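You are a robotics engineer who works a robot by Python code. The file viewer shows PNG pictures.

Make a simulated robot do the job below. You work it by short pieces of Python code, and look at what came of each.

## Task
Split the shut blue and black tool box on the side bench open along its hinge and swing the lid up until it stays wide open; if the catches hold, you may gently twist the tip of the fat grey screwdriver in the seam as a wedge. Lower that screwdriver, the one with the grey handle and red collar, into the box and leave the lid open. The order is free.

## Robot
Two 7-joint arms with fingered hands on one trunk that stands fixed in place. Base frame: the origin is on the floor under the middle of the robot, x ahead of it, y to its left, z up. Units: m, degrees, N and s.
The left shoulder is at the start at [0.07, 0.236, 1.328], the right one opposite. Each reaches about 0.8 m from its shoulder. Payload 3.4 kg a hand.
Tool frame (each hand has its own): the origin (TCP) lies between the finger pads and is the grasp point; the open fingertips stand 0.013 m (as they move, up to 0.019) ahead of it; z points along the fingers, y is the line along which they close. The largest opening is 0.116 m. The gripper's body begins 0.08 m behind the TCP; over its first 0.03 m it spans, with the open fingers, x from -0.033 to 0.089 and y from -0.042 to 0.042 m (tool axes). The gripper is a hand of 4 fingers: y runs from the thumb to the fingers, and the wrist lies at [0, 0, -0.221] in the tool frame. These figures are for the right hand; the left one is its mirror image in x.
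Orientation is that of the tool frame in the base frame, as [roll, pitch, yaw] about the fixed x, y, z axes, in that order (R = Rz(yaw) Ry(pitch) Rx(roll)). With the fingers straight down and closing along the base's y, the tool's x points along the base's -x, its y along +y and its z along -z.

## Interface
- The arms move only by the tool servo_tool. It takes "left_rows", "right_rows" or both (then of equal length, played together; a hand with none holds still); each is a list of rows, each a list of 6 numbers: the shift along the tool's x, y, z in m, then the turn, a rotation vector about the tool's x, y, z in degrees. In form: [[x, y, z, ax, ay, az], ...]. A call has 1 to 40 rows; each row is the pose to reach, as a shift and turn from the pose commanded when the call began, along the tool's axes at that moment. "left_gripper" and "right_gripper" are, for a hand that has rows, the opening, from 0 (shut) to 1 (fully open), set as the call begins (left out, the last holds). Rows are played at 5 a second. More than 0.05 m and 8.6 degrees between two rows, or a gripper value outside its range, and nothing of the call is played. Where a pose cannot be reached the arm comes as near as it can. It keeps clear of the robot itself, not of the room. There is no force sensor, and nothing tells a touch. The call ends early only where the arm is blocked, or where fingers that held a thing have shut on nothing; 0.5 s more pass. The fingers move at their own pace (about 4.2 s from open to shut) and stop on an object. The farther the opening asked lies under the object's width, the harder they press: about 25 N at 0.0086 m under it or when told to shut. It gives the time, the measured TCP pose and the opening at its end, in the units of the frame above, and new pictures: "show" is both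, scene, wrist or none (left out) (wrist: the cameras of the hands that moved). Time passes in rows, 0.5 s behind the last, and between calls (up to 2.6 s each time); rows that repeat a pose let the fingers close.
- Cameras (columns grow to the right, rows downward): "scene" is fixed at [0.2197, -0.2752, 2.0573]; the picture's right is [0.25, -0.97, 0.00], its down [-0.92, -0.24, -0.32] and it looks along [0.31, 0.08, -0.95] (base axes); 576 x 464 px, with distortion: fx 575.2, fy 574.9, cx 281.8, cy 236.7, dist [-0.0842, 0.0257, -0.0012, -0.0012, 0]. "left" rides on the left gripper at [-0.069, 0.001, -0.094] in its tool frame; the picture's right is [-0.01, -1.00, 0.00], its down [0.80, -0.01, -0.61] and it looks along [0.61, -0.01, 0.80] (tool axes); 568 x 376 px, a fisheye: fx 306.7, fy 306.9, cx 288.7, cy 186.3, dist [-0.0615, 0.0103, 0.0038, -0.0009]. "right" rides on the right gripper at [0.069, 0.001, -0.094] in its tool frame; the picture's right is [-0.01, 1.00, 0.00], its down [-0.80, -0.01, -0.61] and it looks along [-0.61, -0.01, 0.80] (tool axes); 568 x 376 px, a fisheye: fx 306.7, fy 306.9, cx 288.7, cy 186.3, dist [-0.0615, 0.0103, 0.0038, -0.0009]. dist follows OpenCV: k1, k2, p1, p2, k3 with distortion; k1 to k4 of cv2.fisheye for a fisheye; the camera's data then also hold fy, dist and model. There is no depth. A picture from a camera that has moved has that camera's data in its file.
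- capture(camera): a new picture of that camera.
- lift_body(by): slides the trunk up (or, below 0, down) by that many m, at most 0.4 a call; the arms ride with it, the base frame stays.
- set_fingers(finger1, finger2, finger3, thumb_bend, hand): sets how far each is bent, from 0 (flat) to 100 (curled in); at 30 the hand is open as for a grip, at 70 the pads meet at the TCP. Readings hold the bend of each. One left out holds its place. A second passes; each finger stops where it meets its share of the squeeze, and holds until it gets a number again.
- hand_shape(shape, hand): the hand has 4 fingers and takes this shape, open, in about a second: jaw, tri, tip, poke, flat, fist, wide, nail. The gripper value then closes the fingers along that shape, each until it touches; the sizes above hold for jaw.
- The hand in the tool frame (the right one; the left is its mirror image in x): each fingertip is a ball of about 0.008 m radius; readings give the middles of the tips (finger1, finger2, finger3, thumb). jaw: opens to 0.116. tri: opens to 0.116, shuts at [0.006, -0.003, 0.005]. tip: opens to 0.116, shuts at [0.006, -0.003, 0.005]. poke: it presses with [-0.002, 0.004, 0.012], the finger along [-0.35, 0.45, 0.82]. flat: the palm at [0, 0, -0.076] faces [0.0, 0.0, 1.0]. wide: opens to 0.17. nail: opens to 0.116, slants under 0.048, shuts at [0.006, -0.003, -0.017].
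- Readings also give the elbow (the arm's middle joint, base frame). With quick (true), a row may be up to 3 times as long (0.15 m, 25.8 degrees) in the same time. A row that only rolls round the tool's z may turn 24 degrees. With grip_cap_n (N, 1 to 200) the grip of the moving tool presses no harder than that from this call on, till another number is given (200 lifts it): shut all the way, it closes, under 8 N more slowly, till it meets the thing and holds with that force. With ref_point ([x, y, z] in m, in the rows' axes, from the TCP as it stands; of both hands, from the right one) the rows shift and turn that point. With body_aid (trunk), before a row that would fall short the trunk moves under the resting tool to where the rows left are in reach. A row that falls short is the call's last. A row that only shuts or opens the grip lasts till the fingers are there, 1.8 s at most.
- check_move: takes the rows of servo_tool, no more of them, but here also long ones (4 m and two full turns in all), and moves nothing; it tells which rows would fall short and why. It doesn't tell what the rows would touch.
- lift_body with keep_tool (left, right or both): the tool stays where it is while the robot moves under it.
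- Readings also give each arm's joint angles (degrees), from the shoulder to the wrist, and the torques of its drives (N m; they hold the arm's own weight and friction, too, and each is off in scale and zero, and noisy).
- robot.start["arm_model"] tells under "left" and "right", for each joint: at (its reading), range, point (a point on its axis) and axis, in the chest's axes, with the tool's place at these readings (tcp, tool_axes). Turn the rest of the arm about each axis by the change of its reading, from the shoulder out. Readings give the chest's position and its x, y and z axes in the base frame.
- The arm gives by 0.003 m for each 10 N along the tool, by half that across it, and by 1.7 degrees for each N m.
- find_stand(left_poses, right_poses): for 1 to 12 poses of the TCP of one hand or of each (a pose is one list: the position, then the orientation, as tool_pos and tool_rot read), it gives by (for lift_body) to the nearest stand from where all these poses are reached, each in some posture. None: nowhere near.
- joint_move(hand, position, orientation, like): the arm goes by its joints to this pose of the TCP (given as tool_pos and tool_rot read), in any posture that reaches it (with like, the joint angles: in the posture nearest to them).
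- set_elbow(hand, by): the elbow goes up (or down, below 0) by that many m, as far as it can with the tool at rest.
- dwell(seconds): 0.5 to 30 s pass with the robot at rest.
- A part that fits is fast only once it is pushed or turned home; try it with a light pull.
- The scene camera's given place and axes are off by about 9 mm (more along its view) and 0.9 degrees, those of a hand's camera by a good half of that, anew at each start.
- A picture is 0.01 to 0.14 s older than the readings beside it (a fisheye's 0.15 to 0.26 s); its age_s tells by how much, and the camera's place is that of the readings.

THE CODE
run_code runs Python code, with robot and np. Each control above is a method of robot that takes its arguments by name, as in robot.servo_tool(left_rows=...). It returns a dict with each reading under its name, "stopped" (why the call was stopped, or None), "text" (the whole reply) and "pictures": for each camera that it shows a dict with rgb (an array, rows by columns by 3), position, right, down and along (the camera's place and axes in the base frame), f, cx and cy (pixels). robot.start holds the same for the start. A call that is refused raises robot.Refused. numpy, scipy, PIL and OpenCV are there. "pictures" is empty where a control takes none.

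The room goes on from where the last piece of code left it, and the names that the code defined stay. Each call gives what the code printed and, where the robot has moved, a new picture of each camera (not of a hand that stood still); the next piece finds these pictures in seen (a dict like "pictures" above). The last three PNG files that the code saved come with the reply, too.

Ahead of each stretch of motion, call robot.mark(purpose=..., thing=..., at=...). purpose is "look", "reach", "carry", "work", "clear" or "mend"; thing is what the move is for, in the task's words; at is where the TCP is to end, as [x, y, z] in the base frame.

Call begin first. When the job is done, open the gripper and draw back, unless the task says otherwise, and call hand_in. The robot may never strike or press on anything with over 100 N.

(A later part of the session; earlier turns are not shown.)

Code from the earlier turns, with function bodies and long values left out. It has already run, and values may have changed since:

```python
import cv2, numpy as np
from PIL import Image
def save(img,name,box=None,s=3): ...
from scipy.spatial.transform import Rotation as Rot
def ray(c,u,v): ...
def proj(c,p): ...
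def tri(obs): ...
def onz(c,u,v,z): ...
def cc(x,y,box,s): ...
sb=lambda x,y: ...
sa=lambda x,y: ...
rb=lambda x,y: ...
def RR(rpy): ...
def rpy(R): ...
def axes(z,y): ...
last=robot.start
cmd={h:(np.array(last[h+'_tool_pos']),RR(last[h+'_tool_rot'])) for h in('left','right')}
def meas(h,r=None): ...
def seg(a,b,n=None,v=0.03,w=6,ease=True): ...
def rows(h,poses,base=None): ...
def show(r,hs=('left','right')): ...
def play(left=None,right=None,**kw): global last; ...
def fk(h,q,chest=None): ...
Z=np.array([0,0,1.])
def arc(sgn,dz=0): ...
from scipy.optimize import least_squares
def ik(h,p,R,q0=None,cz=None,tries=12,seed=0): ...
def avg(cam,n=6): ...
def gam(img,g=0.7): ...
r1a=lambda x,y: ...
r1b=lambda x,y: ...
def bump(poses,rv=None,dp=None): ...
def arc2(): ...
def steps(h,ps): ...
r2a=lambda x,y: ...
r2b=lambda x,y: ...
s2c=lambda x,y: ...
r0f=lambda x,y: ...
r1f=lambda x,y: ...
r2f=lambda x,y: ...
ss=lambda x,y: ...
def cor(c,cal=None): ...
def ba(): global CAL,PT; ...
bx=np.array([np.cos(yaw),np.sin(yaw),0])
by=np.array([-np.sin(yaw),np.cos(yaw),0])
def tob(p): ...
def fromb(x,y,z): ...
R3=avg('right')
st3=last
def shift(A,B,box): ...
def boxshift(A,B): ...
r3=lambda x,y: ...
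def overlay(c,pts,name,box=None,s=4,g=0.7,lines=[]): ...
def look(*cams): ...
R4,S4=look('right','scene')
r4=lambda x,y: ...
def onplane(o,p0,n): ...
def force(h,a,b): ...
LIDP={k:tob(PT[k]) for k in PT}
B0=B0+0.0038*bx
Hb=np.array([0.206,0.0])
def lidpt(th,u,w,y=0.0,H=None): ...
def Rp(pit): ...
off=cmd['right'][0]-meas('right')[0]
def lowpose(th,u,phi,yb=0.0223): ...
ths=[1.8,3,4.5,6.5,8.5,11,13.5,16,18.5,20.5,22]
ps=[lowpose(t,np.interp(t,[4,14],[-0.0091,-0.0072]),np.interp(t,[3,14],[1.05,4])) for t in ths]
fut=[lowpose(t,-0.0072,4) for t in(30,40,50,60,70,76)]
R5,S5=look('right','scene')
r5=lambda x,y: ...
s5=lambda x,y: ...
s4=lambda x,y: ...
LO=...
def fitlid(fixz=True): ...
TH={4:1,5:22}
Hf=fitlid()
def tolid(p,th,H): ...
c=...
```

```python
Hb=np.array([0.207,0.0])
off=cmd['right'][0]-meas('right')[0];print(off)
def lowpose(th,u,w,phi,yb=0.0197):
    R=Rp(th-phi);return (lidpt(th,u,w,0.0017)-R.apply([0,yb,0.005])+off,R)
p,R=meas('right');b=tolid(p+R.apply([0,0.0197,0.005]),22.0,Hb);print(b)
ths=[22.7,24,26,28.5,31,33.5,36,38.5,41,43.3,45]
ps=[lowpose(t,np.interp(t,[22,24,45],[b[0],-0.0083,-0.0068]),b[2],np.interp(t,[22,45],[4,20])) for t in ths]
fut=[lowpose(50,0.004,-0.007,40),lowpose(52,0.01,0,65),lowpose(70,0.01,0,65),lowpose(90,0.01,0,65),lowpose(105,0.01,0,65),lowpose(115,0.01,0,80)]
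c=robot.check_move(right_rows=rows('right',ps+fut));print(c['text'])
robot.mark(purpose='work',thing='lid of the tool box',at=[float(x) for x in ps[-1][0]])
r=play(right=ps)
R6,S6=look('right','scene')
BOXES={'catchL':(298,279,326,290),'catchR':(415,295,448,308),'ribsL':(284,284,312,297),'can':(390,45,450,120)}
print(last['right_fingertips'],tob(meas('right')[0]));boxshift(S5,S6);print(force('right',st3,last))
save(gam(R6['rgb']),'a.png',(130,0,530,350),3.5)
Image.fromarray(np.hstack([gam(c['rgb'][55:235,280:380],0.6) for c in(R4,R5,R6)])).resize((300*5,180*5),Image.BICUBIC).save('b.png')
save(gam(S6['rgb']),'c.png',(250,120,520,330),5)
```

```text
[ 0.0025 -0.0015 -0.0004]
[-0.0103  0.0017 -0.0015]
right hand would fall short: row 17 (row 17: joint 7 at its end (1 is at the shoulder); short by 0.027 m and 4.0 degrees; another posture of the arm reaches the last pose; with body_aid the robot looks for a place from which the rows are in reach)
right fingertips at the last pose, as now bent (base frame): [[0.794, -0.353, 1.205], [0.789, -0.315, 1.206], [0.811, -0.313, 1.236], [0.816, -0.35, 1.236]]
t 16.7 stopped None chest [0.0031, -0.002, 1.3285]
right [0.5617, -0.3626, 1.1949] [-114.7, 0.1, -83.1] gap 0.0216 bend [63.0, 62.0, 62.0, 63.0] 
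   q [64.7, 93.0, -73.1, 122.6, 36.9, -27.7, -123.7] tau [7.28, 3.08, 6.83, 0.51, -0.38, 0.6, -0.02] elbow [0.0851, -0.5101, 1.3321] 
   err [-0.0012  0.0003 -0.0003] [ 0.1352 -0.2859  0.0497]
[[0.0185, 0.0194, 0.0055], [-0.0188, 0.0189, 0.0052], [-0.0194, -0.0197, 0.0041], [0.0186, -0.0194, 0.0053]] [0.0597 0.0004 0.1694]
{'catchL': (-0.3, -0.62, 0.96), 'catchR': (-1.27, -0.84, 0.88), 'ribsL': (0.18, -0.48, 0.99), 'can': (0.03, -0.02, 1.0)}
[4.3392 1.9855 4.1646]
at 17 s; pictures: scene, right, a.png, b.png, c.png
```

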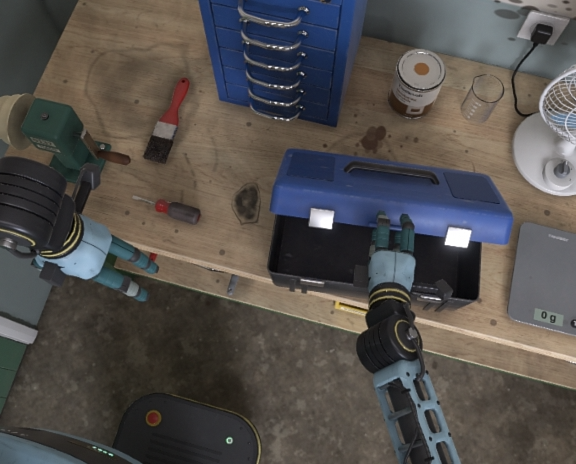

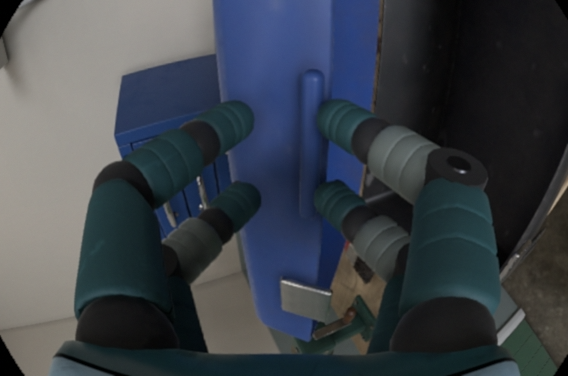

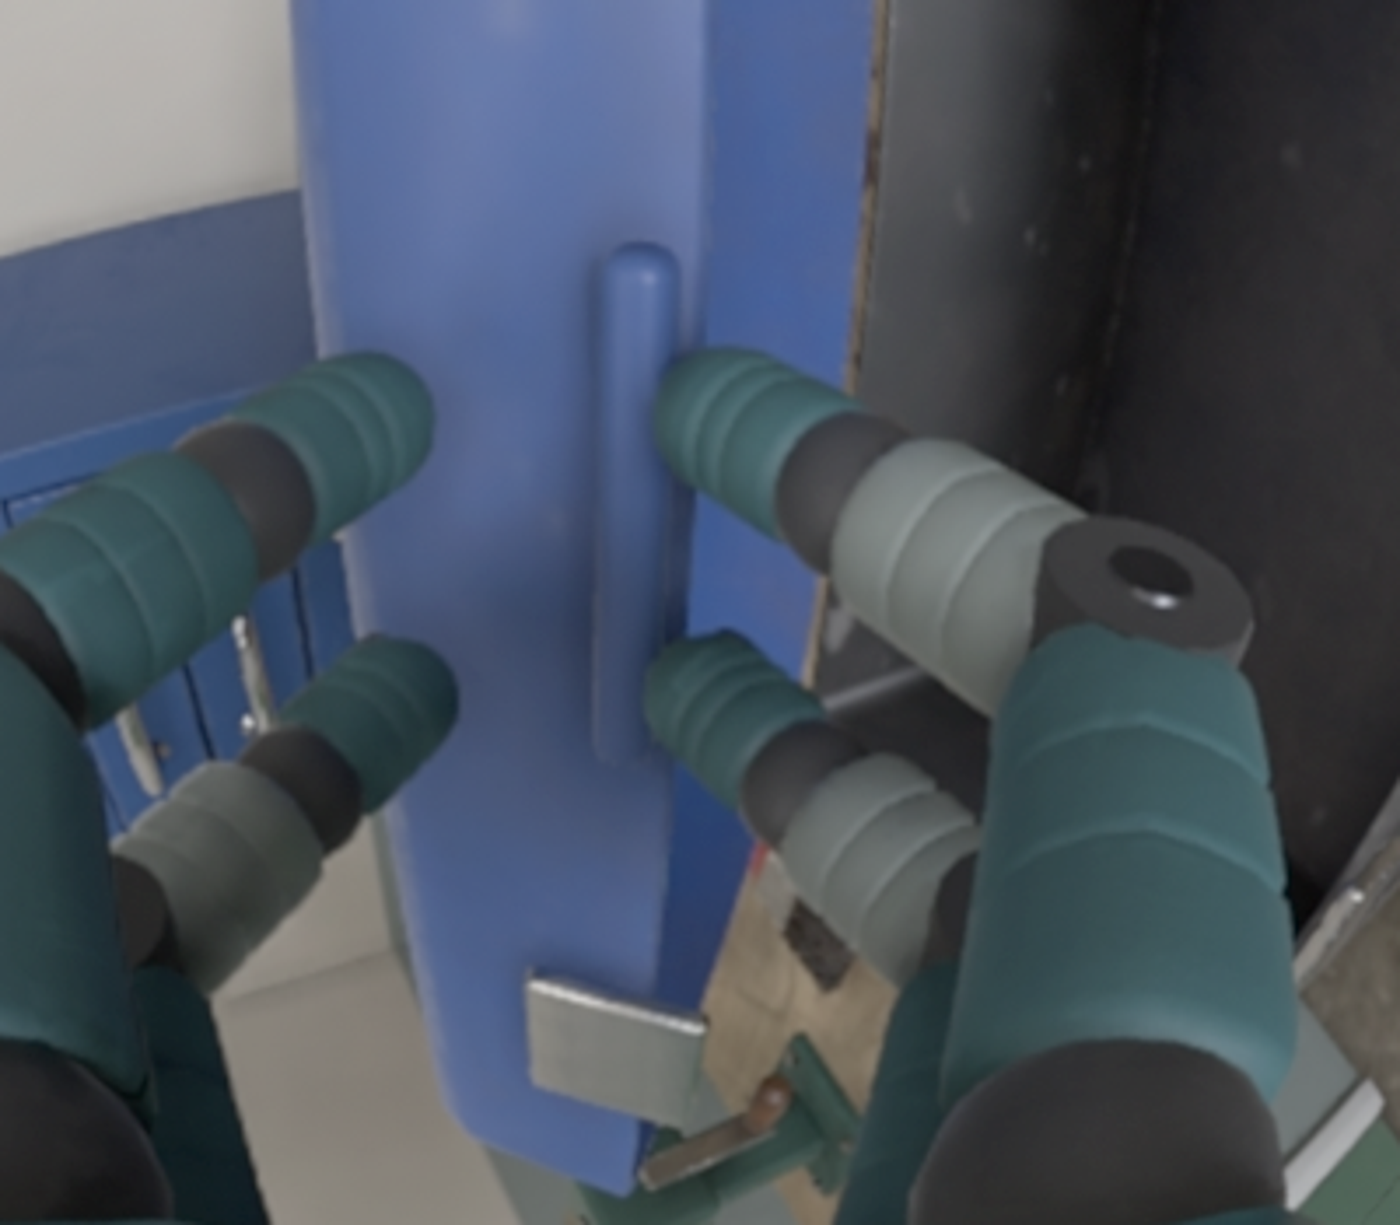

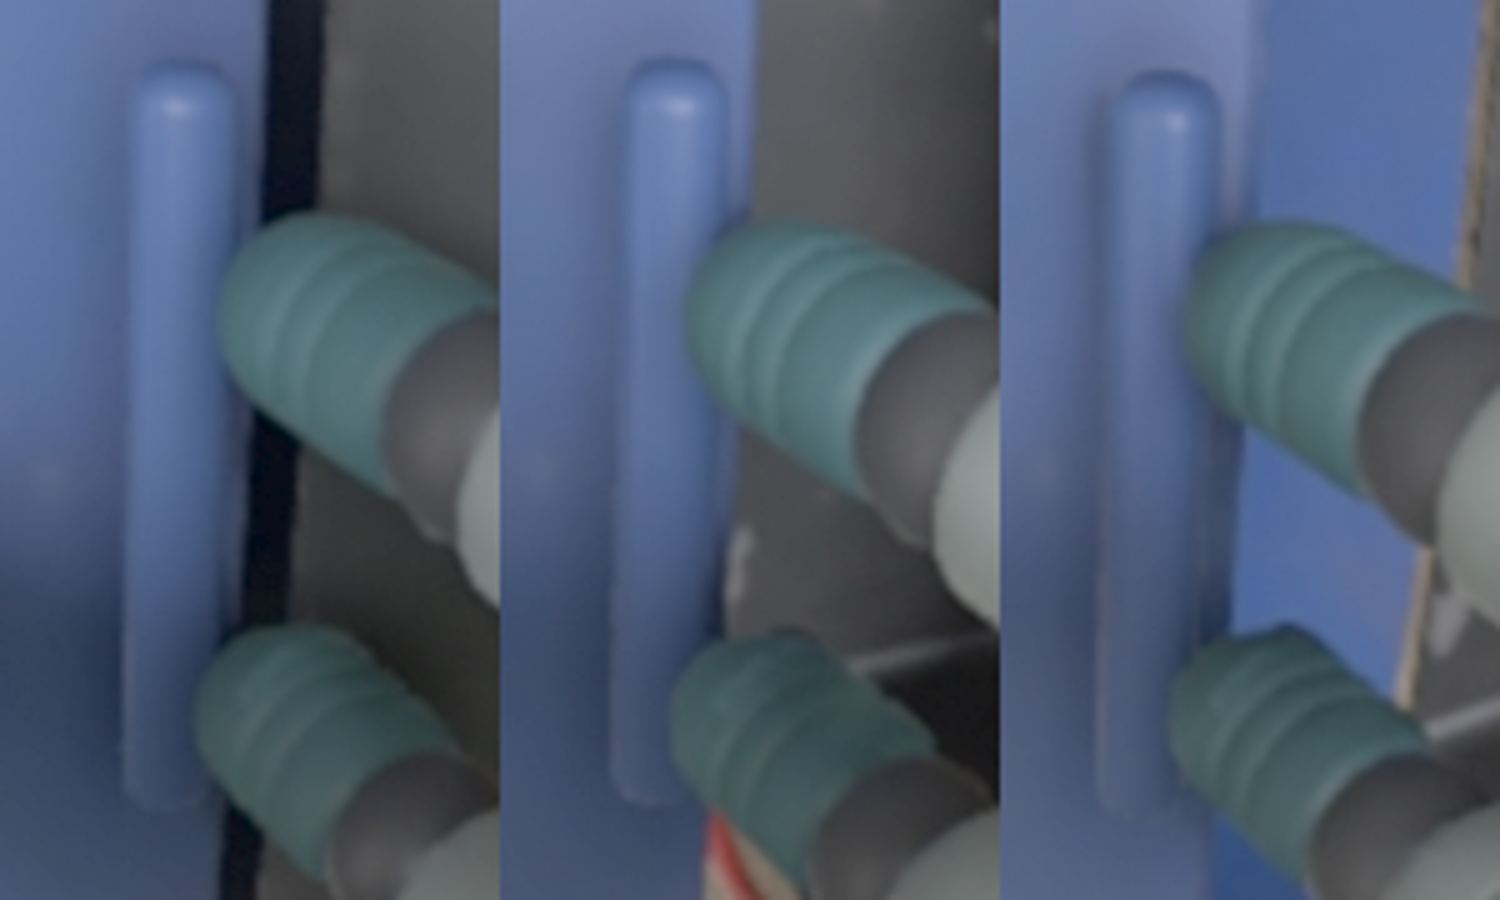

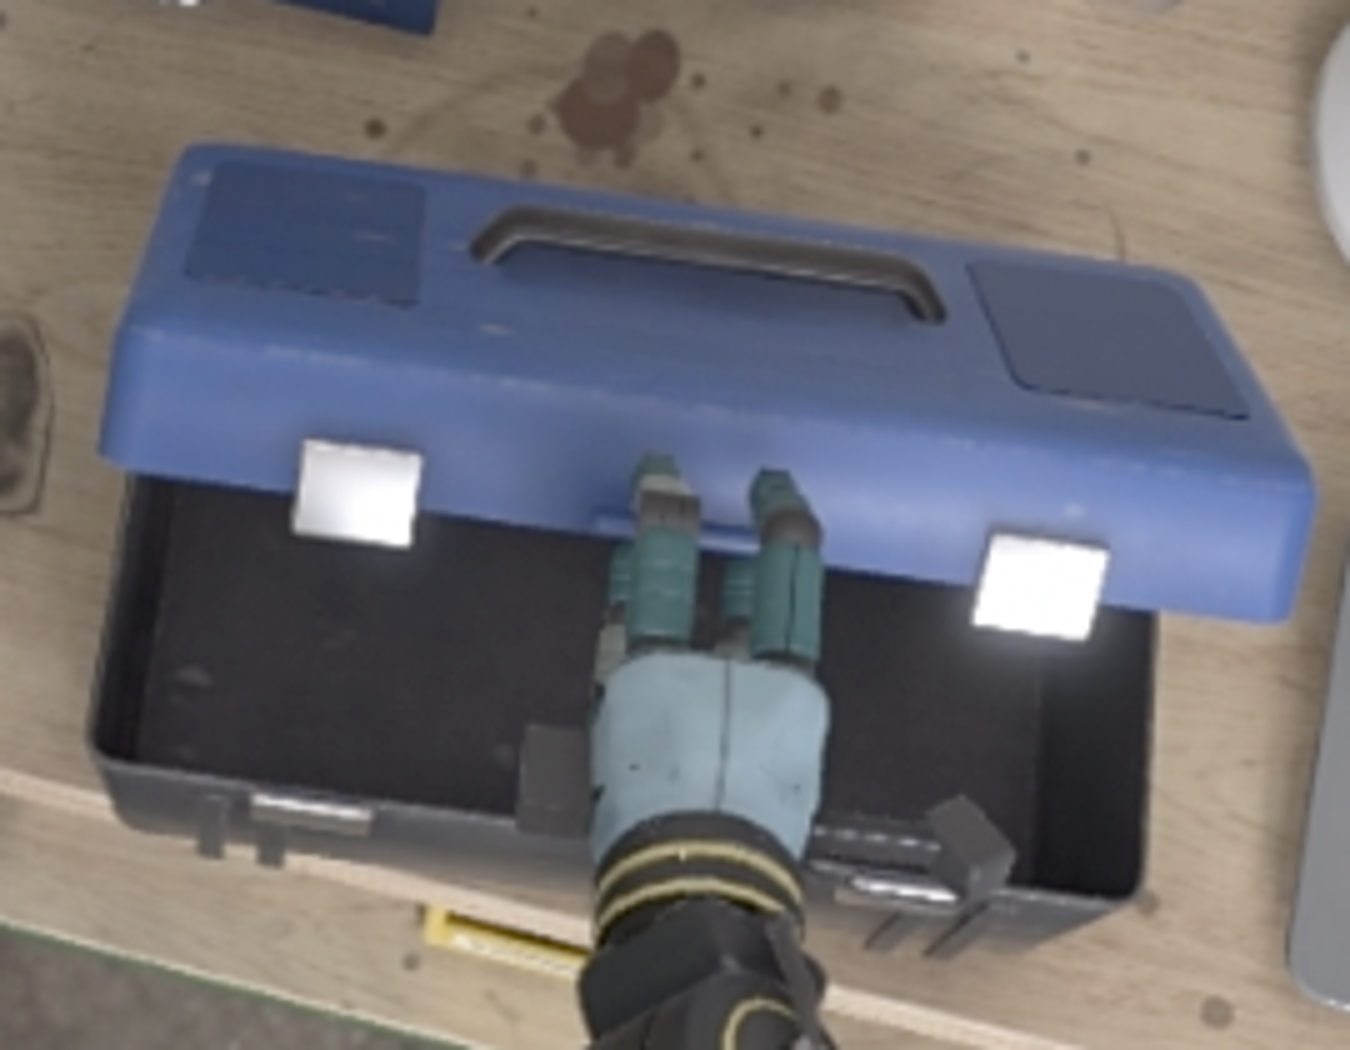

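```python
r6=lambda x,y:(R6,*cc(x,y,(130,0),3.5))
s6=lambda x,y:(S6,*cc(x,y,(250,120),5))
B0=B0+0.0013*bx
LIDP['cL lowR']=LIDP['cL topR']-[0,0,0.032];LIDP['cL lowL']=LIDP['cL topL']-[0,0,0.032]
LO={6:[('cL topR',r6(530,982)),('cL topL',r6(533,1083)),('cL lowR',r6(706,1027)),('spotF3',r6(552,520)),('spot1',s6(494,330)),('spot2',s6(373,237)),('spot5',s6(1080,406)),('spotF',s6(1075,511)),('cL topR',s6(422,454)),('cL topL',s6(305,440)),('cR topL',s6(992,534)),('cR topR',s6(1109,548))]}
TH[6]=45
Hf=fitlid()
p,R=meas('right');print(tolid(p+R.apply([0.0,0.0197,0.005]),TH[6],Hf),tolid(p+R.apply([0.0,0.0197,0.005]),TH[6],Hb))
def lidlines(th,H=None):
    return [(lidpt(th,u,w,-y,H),lidpt(th,u,w,y,H)) for u,w,y in[(0,0.0005,0.19),(-0.003,0.0111,0.035),(-0.003,0.0037,0.035)]]+[(fromb(0,-0.19,0),fromb(0,0.19,0)),(fromb(0.203,-0.19,0),fromb(0.203,0.19,0))]
def balls(c):
    p,R=meas('right',c['st']);return p+R.apply(c['st']['right_fingertips'])
overlay(R6,balls(R6),'a.png',(180,0,568,350),3.5,lines=lidlines(TH[6],Hf))
```

```text
[ 0.2082 -0.0004 45.6396] [ 0.3 -0.4  0.6 -0.9 -0.9  0.7  0.6  2.   0.7 -0.5 -0.3  0.4  3.1 -1.7  0.3  0.3  0.3 -0.1  1.4 -0.8  0.7  0.1  0.1  0.8  0.4 -0.2]
[-0.0062  0.0005 -0.0054] [-0.0063  0.0005 -0.0044]
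at 17 s; pictures: a.png
```

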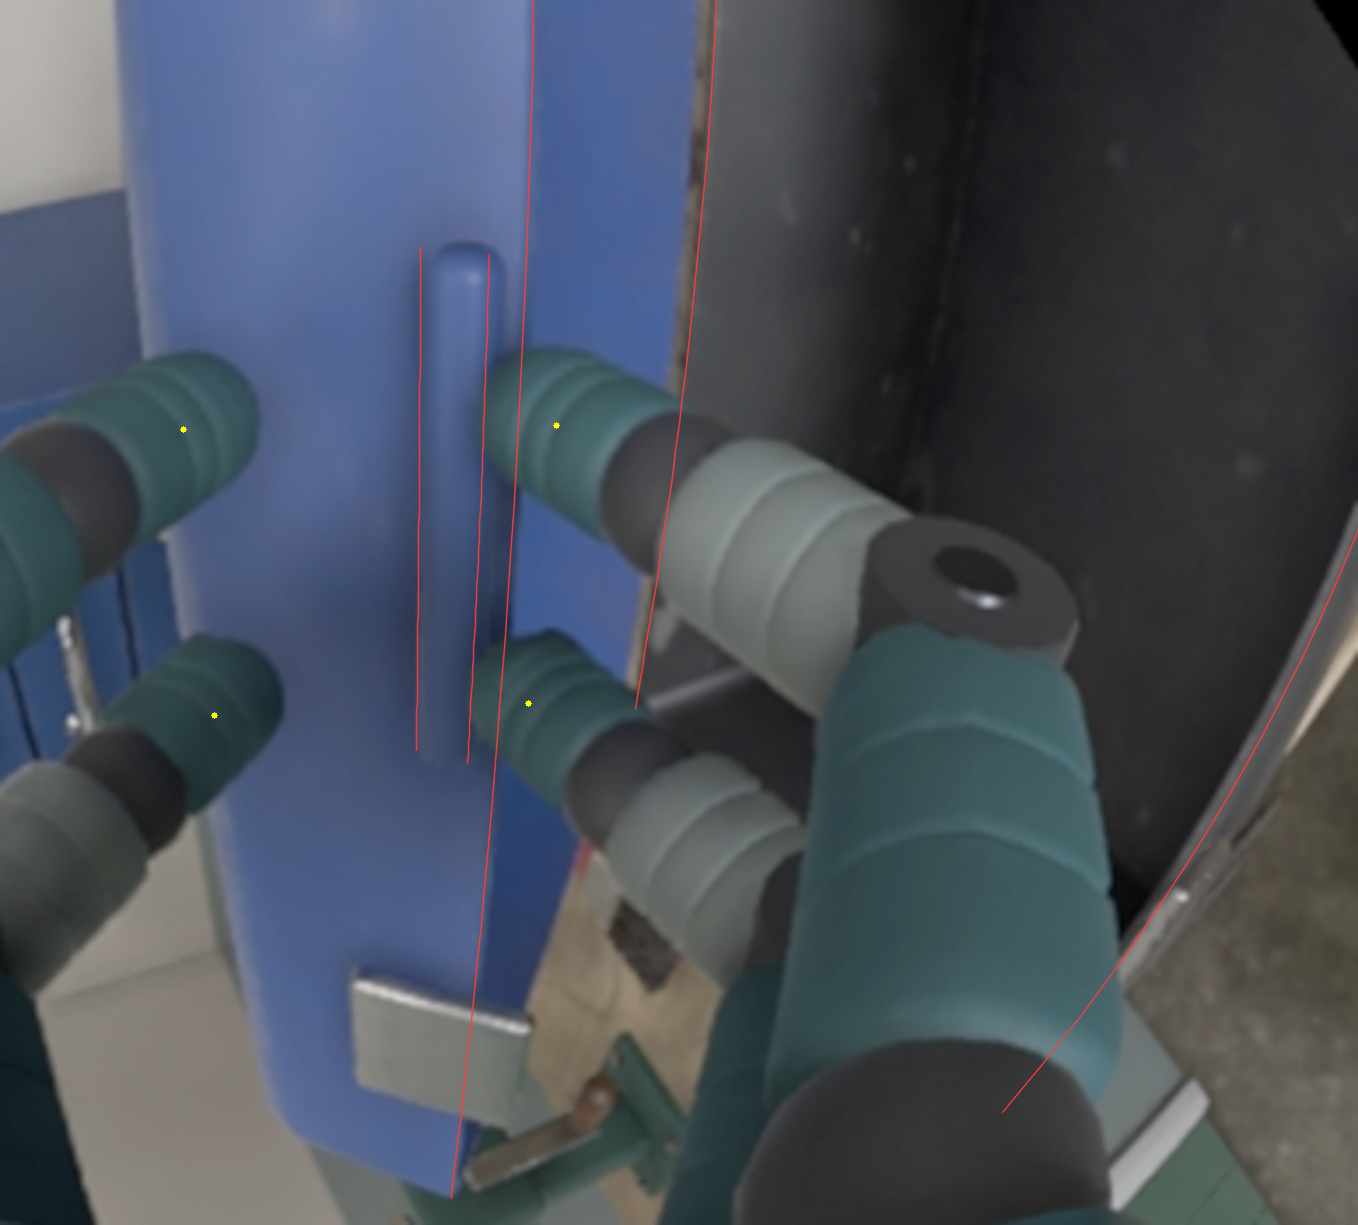

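```python
Hb=np.array([0.2072,0.0])
off=cmd['right'][0]-meas('right')[0];print(off)
YL=0.0005
def lowpose(th,u,w,phi,yb=0.0197):
    R=Rp(th-phi);return (lidpt(th,u,w,YL)-R.apply([0,yb,0.005])+off,R)
p,R=meas('right');b=tolid(p+R.apply([0,0.0197,0.005]),45.5,Hb);print(b)
s=np.array([0.06,0.15,0.27,0.39,0.51,0.63,0.75,0.86,0.94,1])
ps=[lowpose(45.5+9.5*t,np.interp(t,[0,0.75,1],[b[0],-0.0025,0.001]),np.interp(t,[0,1],[b[2],-0.0075]),np.interp(t,[0,0.75,1],[20.5,50,54])) for t in s]
fut=[lowpose(58,0.011,0,50,0.012),lowpose(70,0.011,0,55,0.012),lowpose(80,0.011,0,60,0.012),lowpose(90,0.011,0,65,0.012),lowpose(100,0.011,0,65,0.012),lowpose(105,0.011,0,68,0.012),lowpose(110,0.011,0,72,0.012),lowpose(115,0.01,0,80,0.012)]
c=robot.check_move(right_rows=rows('right',ps+fut));print(c['text'],steps('right',ps))
robot.mark(purpose='work',thing='lid of the tool box',at=[float(x) for x in ps[-1][0]])
r=play(right=ps)
R7,S7=look('right','scene')
print(last['right_fingertips'],tob(meas('right')[0]));boxshift(S6,S7);print(force('right',st3,last))
overlay(R7,balls(R7),'a.png',(130,0,530,350),3.5,lines=lidlines(55)[:1]+lidlines(55)[3:])
Image.fromarray(np.hstack([gam(c['rgb'][55:235,270:380],0.6) for c in(R6,R7)])).resize((220*5,180*5),Image.BICUBIC).save('b.png')
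save(gam(S7['rgb']),'c.png',(250,120,520,330),5)
```

```text
[ 0.0012 -0.0003  0.0003]
[-0.0062  0.0005 -0.004 ]
right hand would fall short: row 18 (row 18: joint 7 at its end (1 is at the shoulder); short by 0.016 m and 2.0 degrees; another posture of the arm reaches the last pose; with body_aid the robot looks for a place from which the rows are in reach)
right fingertips at the last pose, as now bent (base frame): [[0.79, -0.353, 1.199], [0.786, -0.316, 1.199], [0.807, -0.313, 1.231], [0.812, -0.351, 1.231]] (np.float64(0.003456670107783839), np.float64(3.580000000000008))
t 19.3 stopped None chest [0.0031, -0.0016, 1.3285]
right [0.5812, -0.3578, 1.21] [-91.0, 0.3, -83.0] gap 0.0222 bend [62.0, 63.0, 62.0, 63.0] 
   q [63.4, 89.3, -84.9, 119.0, -44.6, -29.8, -52.0] tau [6.73, 3.96, 6.1, 1.25, -0.31, -0.55, -0.03] elbow [0.1003, -0.5097, 1.3187] 
   err [-0.0013  0.0027 -0.0002] [0.2978 0.0362 0.15  ]
[[0.0185, 0.0194, 0.0055], [-0.0193, 0.0191, 0.0043], [-0.0194, -0.0197, 0.0041], [0.0186, -0.0194, 0.0053]] [0.0783 0.0029 0.1845]
{'catchL': (0.02, -0.03, 1.0), 'catchR': (1.12, 0.13, 0.79), 'ribsL': (0.01, -0.01, 1.0), 'can': (0.01, -0.01, 1.0)}
[0.4713 0.4171 1.1366]
at 19 s; pictures: scene, right, a.png, b.png, c.png
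```

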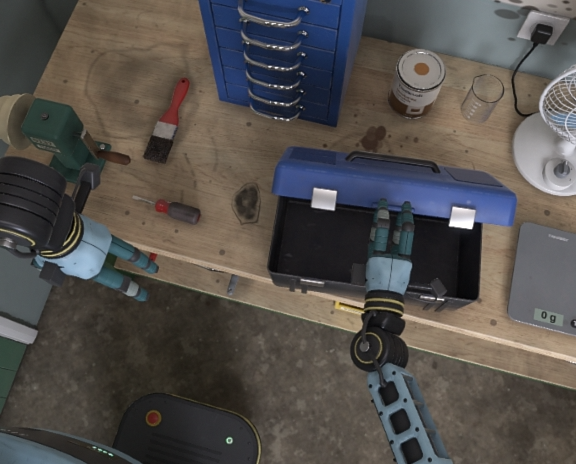

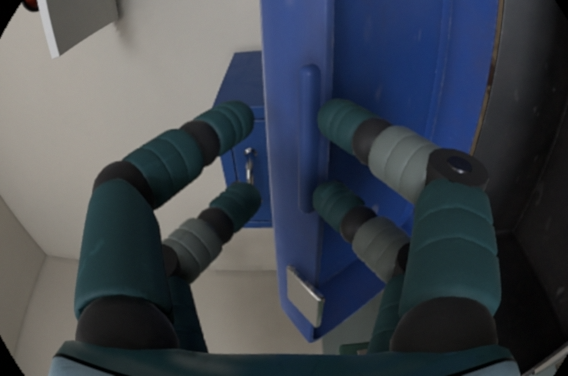

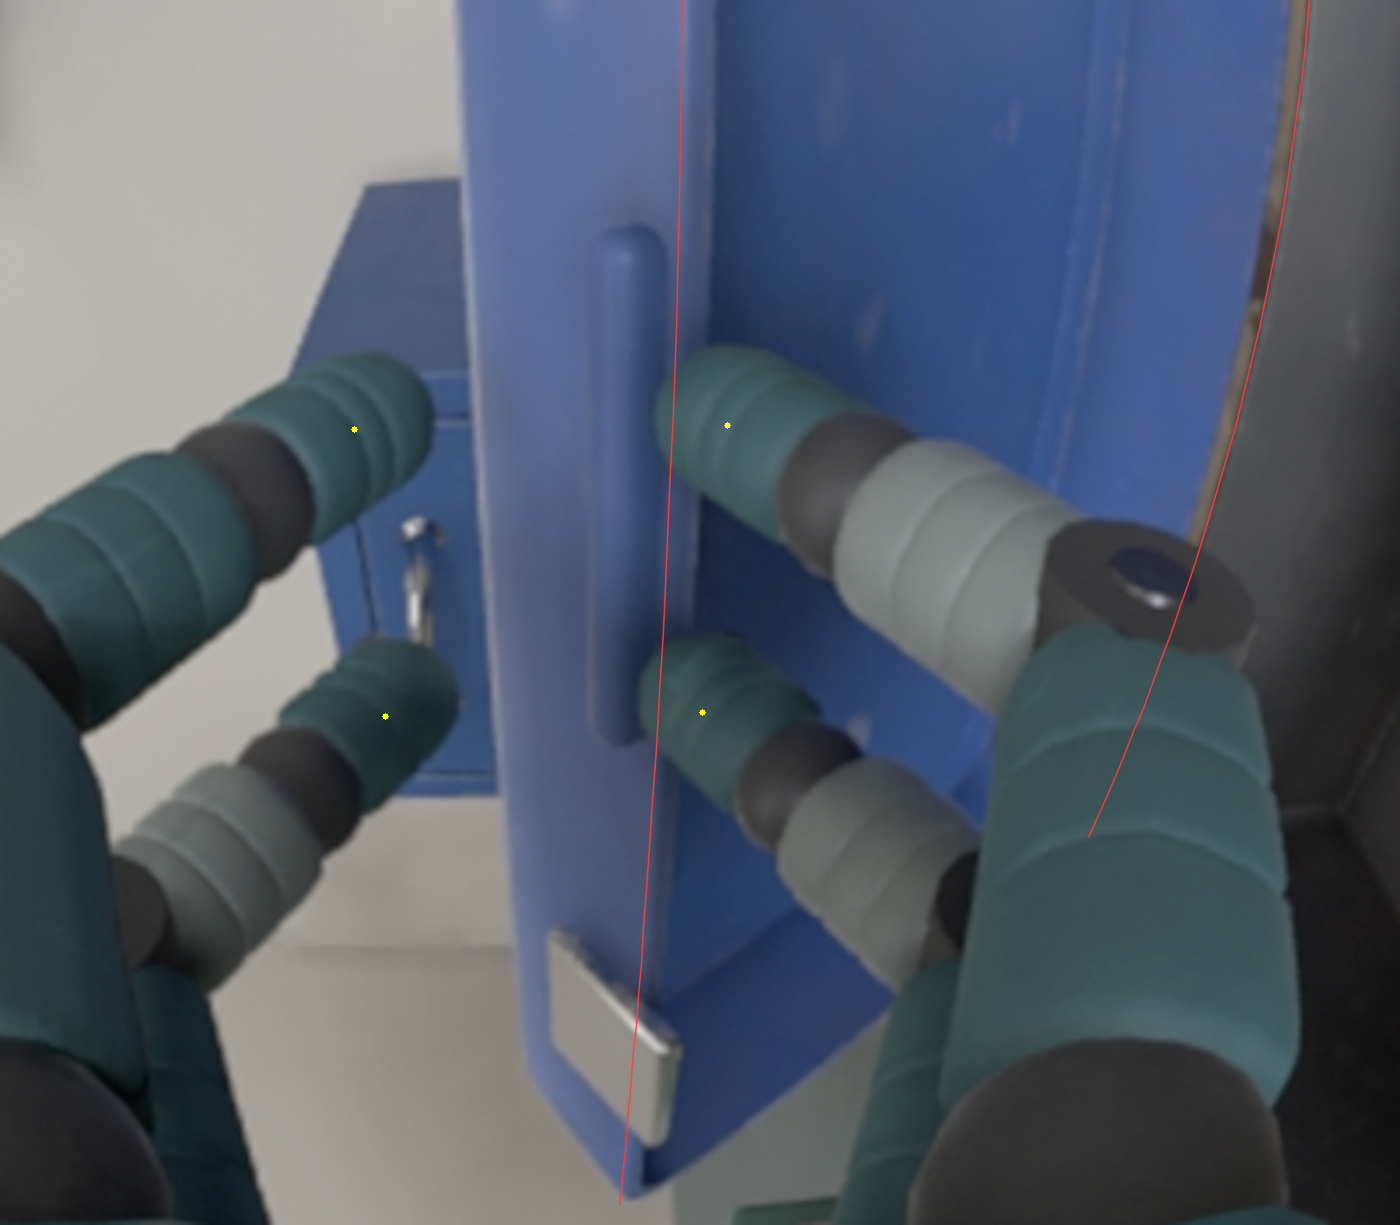

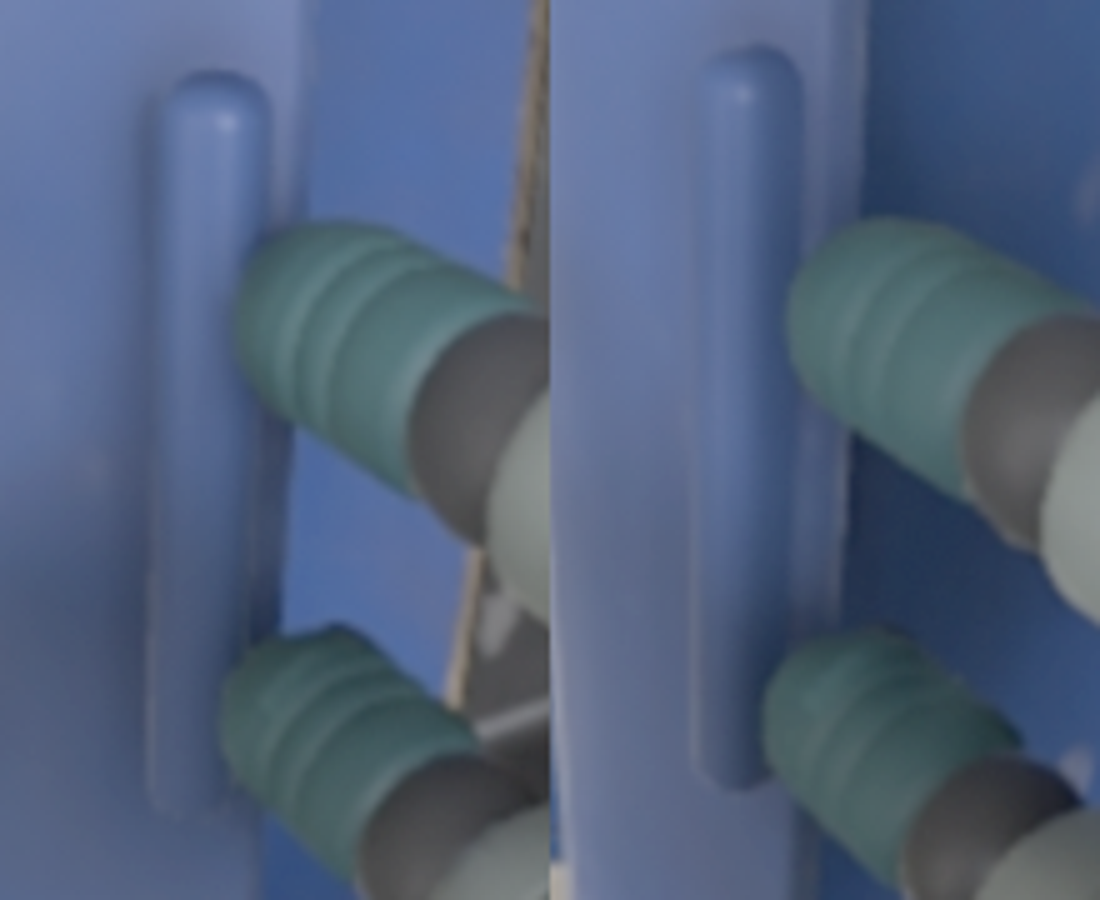

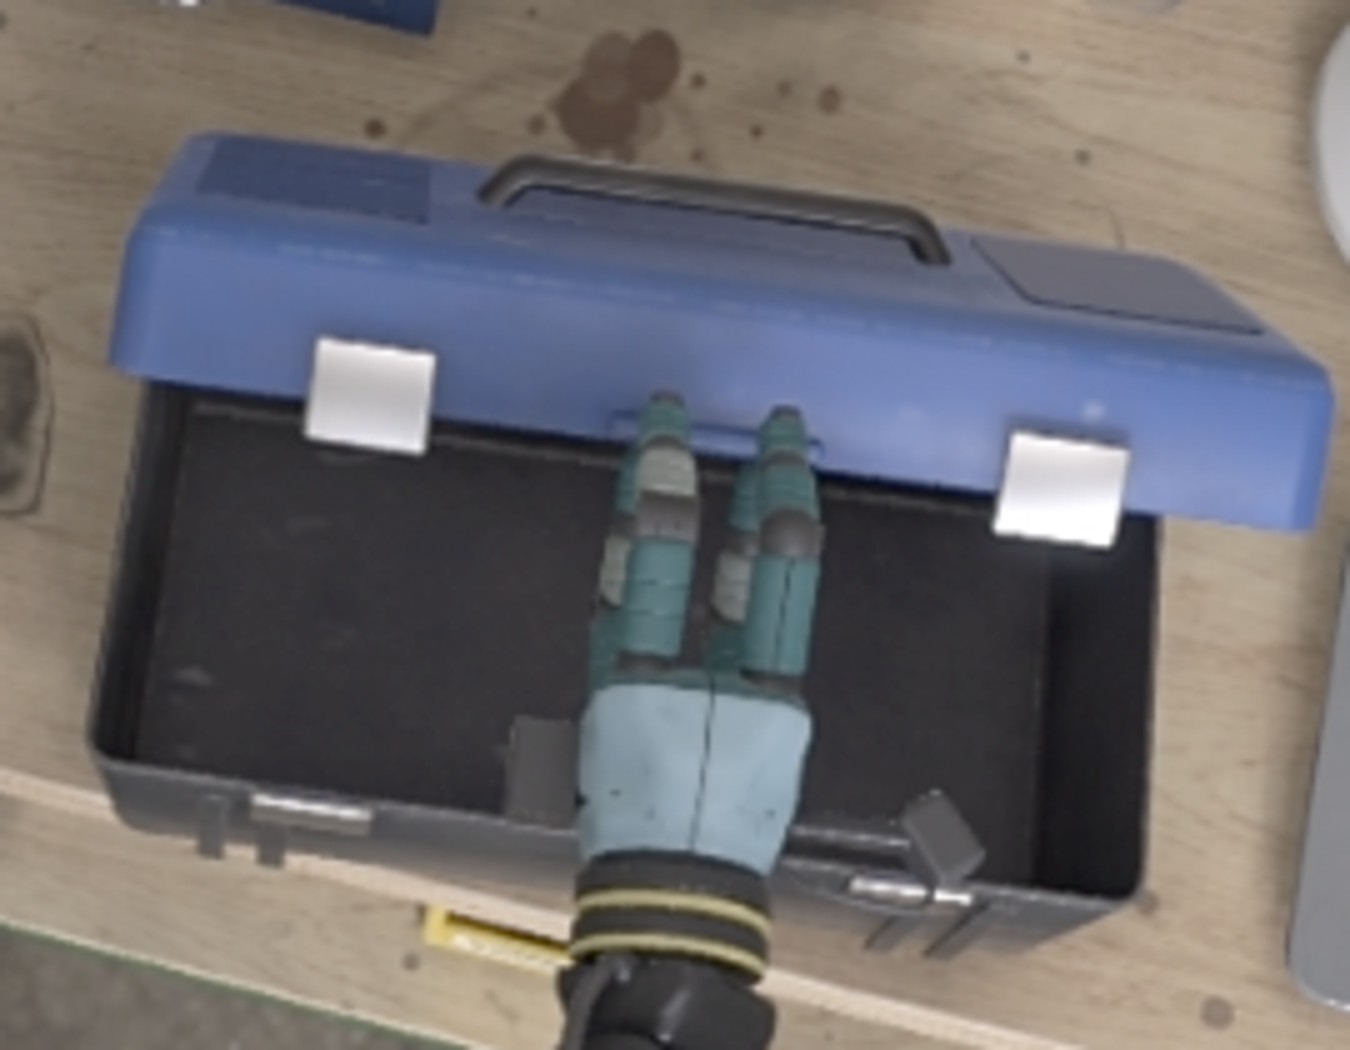

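```python
r7=lambda x,y:(R7,*cc(x,y,(130,0),3.5))
s7=lambda x,y:(S7,*cc(x,y,(250,120),5))
LO[7]=[('cL topR',r7(552,935)),('cL topL',r7(552,1040)),('cL lowR',r7(668,1052)),('cL lowL',r7(655,1146)),('spotF',s7(1094,409)),('cL topR',s7(435,353)),('cL topL',s7(320,339)),('cR topL',s7(1013,433)),('cR topR',s7(1129,447)),('cL lowR',s7(425,453)),('cL lowL',s7(306,438))]
TH[7]=55
Hf=fitlid()
p,R=meas('right');print(tolid(p+R.apply([0.0,0.0197,0.005]),TH[7],Hf),tolid(p+R.apply([0.0,0.0197,0.005]),TH[7],Hb))
ln=[(lidpt(TH[7],u,w,-0.19,Hf),lidpt(TH[7],u,w,0.19,Hf)) for u,w in[(0,0.0005),(0.003,0.0005)]]
overlay(R7,balls(R7),'a.png',(230,30,400,350),4,lines=ln)
```

```text
[ 0.207  -0.0008 45.8225 54.7381] [ 0.8 -1.2  0.9 -1.6 -0.5 -0.   1.3  1.2  0.7 -0.6 -0.3  0.5  3.  -1.8  0.2  0.1  0.3 -0.3  1.5 -1.1  0.6 -0.2 -0.   0.6  0.1  0.7  0.6  0.6 -0.7
  0.6 -1.2  0.2  0.3  1.1  0.9  0.   1.1 -0.8  0.3  0.2  0.4  1.1 -0.6 -1.3  1.3 -1.7  0.2 -0.4]
[ 0.0003  0.003  -0.0065] [ 0.001   0.003  -0.0063]
at 19 s; pictures: a.png
```

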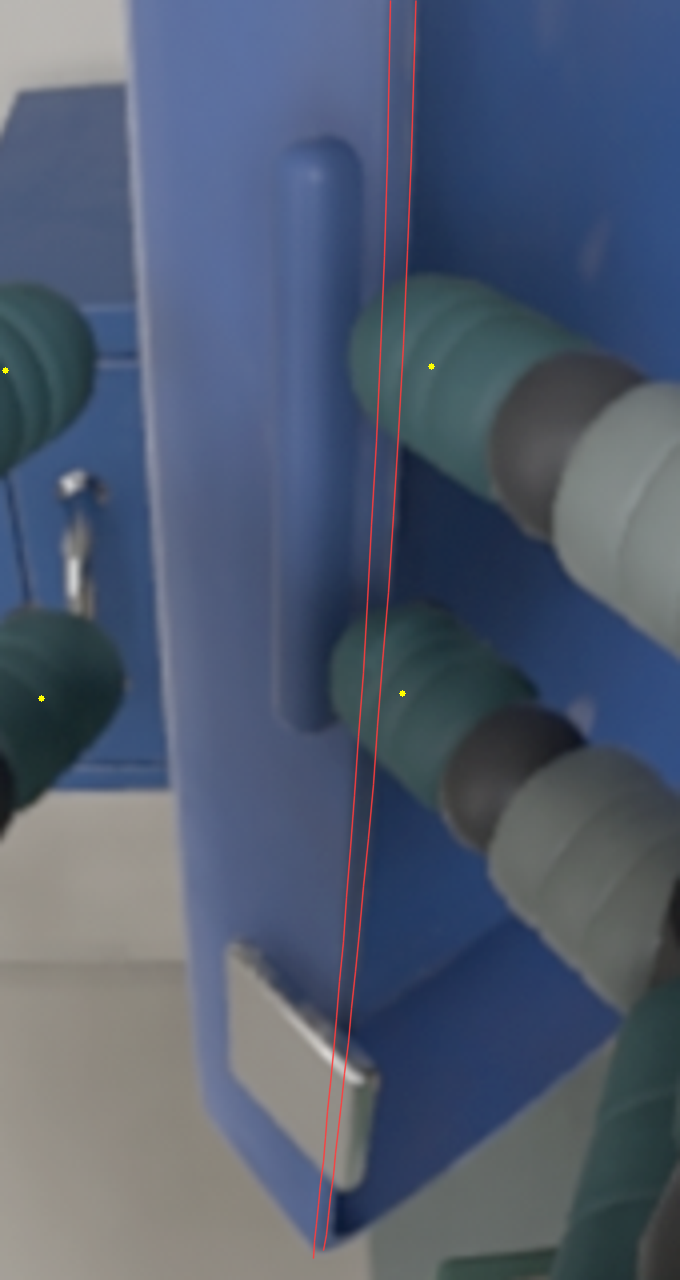

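```python
Hb=np.array([0.207,-0.0005]);YL=0.002
off=np.array([0.0013,-0.0015,0.0002])
ps=[lowpose(54.7,u,w,ph,0.0195) for u,w,ph in[(0.004,-0.0075,52),(0.008,-0.0065,50),(0.0105,-0.004,47.5),(0.011,-0.0005,46)]]
print(steps('right',ps))
r=play(right=ps)
R8,S8=look('right','scene')
print(last['right_fingertips'],tob(meas('right')[0]));boxshift(S7,S8);print(shift(S7,S8,(305,183,342,215)))
Image.fromarray(np.hstack([gam(c['rgb'][40:345,220:380],0.6) for c in(R7,R8)])).resize((320*4,305*4),Image.BICUBIC).save('b.png')
```

```text
(np.float64(0.004594890217146462), np.float64(2.499999999999989))
t 20.8 stopped None chest [0.0036, -0.0015, 1.3285]
right [0.5955, -0.3583, 1.2057] [-98.6, 0.1, -83.1] gap 0.0218 bend [62.0, 62.0, 62.0, 63.0] 
   q [66.9, 87.7, -83.0, 117.4, -18.7, -23.9, -74.9] tau [8.22, 3.32, 6.92, 0.49, -0.41, -0.33, -0.04] elbow [0.109, -0.509, 1.3175] 
   err [-0.0004  0.0003  0.0005] [ 0.1113 -0.0873  0.0499]
[[0.019, 0.0202, 0.0047], [-0.0192, 0.0202, 0.0047], [-0.0194, -0.0197, 0.0041], [0.0186, -0.0194, 0.0053]] [0.0925 0.0007 0.1802]
{'catchL': (0.01, 0.0, 1.0), 'catchR': (-0.18, -0.01, 0.94), 'ribsL': (0.0, -0.01, 1.0), 'can': (-0.0, -0.0, 1.0)}
(-0.24, 2.04, 0.99)
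at 21 s; pictures: scene, right, b.png
```

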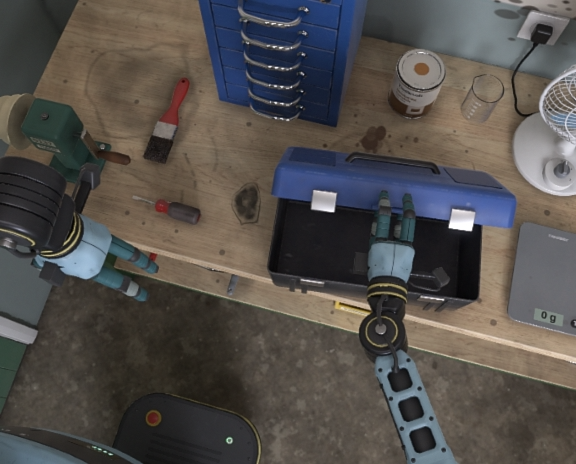

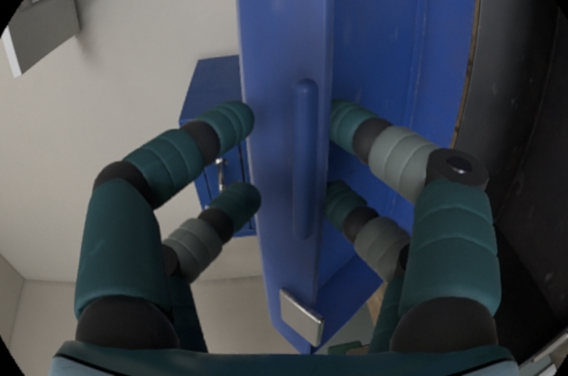

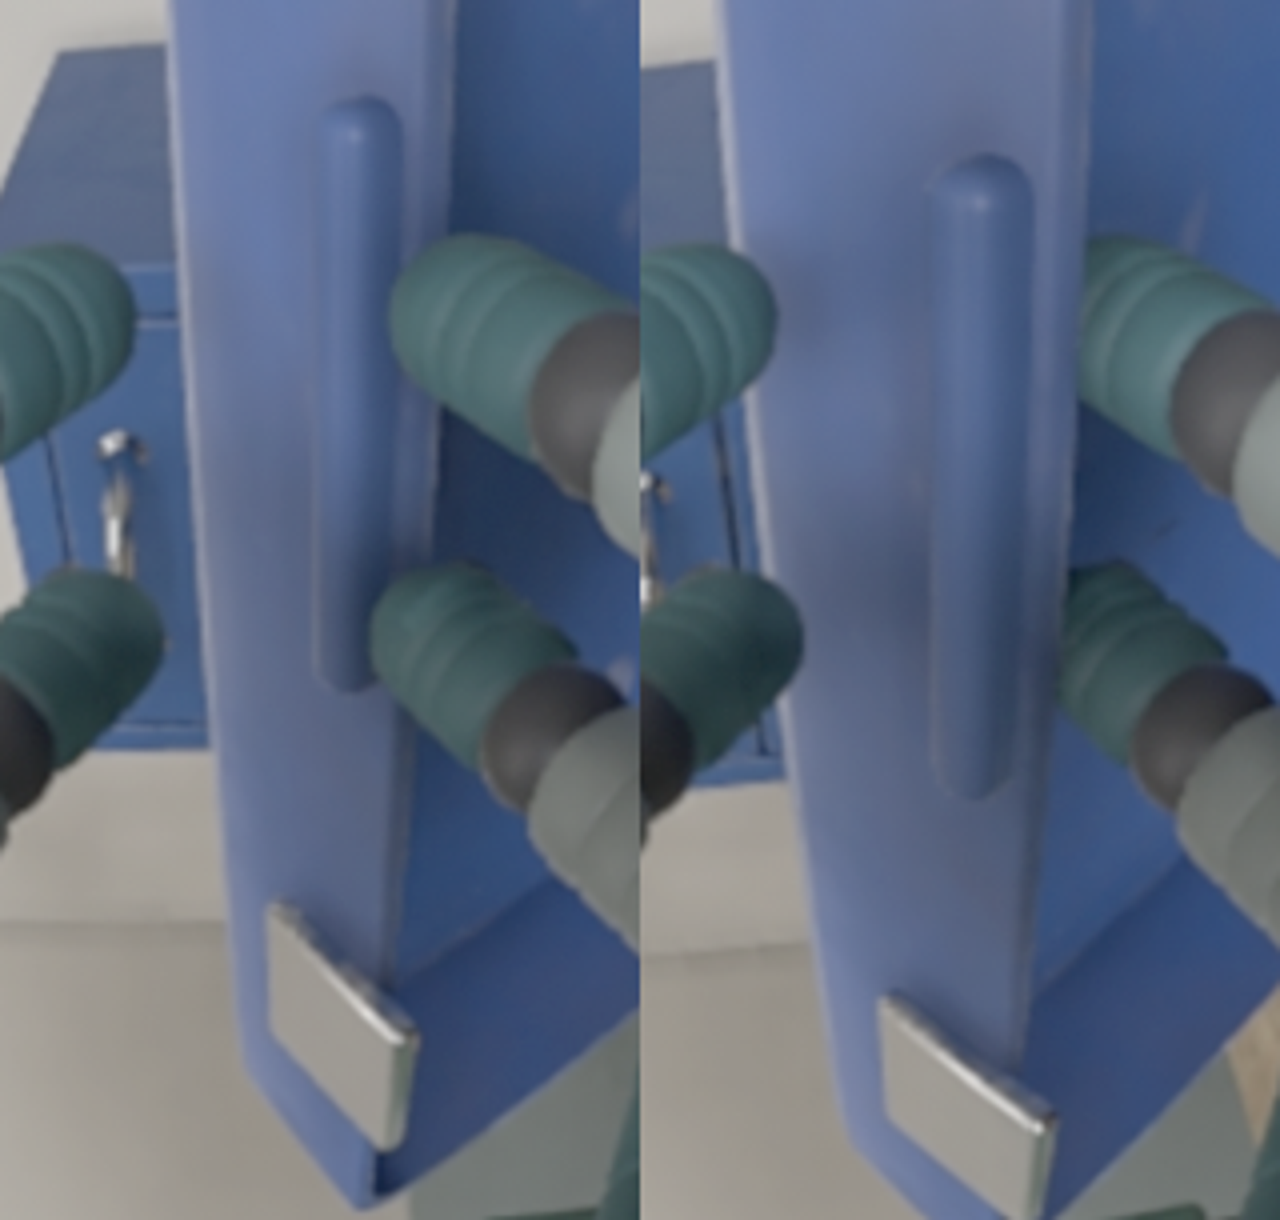

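```python
def midpose(th,u,w,phi):
    R=Rp(th-phi);return (lidpt(th,u,w,YL)-R.apply([0,0,0.005])+off,R)
p,R=cmd['right'];b=tolid(p-off+R.apply([0,0,0.005]),53.7,Hb);print(b)
pm,Rm=meas('right');print(tolid(pm+Rm.apply([0,0,0.005]),53.7,Hb),tolid(pm+Rm.apply([0,0.0197,0.005]),53.7,Hb))
UP,WP=0.001,0.0115
ps=[midpose(53.7,b[0]+0.6*(UP-b[0]),b[2]+0.6*(WP-b[2]),46),midpose(53.9,UP,WP,47.5),midpose(54.3,UP,WP,49),midpose(55,UP,WP,50)]
ps+=[midpose(t,UP,WP,np.interp(t,[55,88],[50,58])) for t in(56.3,58,60.5,63.5,66.5,69.5,72.5,75.5,78.5,81.5,84,86.3,88)]
fut=[midpose(t,UP,WP,ph) for t,ph in((95,60),(100,62),(105,65),(110,72),(115,80))]
c=robot.check_move(right_rows=rows('right',ps+fut));print(c['text'],steps('right',ps))
robot.mark(purpose='work',thing='lid of the tool box',at=[float(x) for x in ps[-1][0]])
r=play(right=ps,right_gripper=0,grip_cap_n=8)
R9,S9=look('right','scene')
print(last['right_fingertips'],tob(meas('right')[0]));boxshift(S8,S9);print(force('right',st3,last))
overlay(R9,balls(R9),'a.png',(130,0,568,376),3,lines=lidlines(88)[:1]+lidlines(55)[3:])
save(gam(S9['rgb']),'c.png',(250,80,540,330),4.5)
```

```text
[-0.0028  0.002   0.0167]
[-0.0029  0.0007  0.0177] [0.0111 0.0007 0.0038]
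right hand would fall short: row 21, 22 (row 21: joint 7 at its end (1 is at the shoulder); short by 0.015 m and 2.0 degrees; another posture of the arm reaches the last pose; with body_aid the robot looks for a place from which the rows are in reach)
right fingertips at the last pose, as now bent (base frame): [[0.797, -0.352, 1.191], [0.792, -0.315, 1.191], [0.814, -0.312, 1.223], [0.819, -0.35, 1.223]] (np.float64(0.010918059441450093), np.float64(2.2727272727272934))
t 24.6 stopped None chest [0.0024, -0.002, 1.3262]
right [0.7116, -0.3444, 1.2352] [-119.6, 0.4, -82.9] gap 0.006 bend [67.0, 66.0, 71.0, 72.0] 
   q [98.2, 61.0, -97.7, 84.7, 67.6, -33.0, -149.0] tau [9.97, -2.22, 4.7, 0.79, 0.27, -0.05, 0.0] elbow [0.2251, -0.4611, 1.3435] 
   err [0.0008 0.0004 0.0012] [ 0.4456 -0.3485  0.2486]
[[0.0184, 0.0143, 0.0043], [-0.0183, 0.0143, 0.0035], [-0.0186, -0.005, 0.0038], [0.0194, -0.0054, 0.0034]] [0.2094 0.0006 0.2097]
{'catchL': (-0.07, -0.09, 0.99), 'catchR': (-10.84, -15.62, 0.29), 'ribsL': (-0.0, 0.01, 1.0), 'can': (0.02, -0.02, 0.99)}
[2.201  3.3557 1.9205]
at 25 s; pictures: scene, right, a.png, c.png
```

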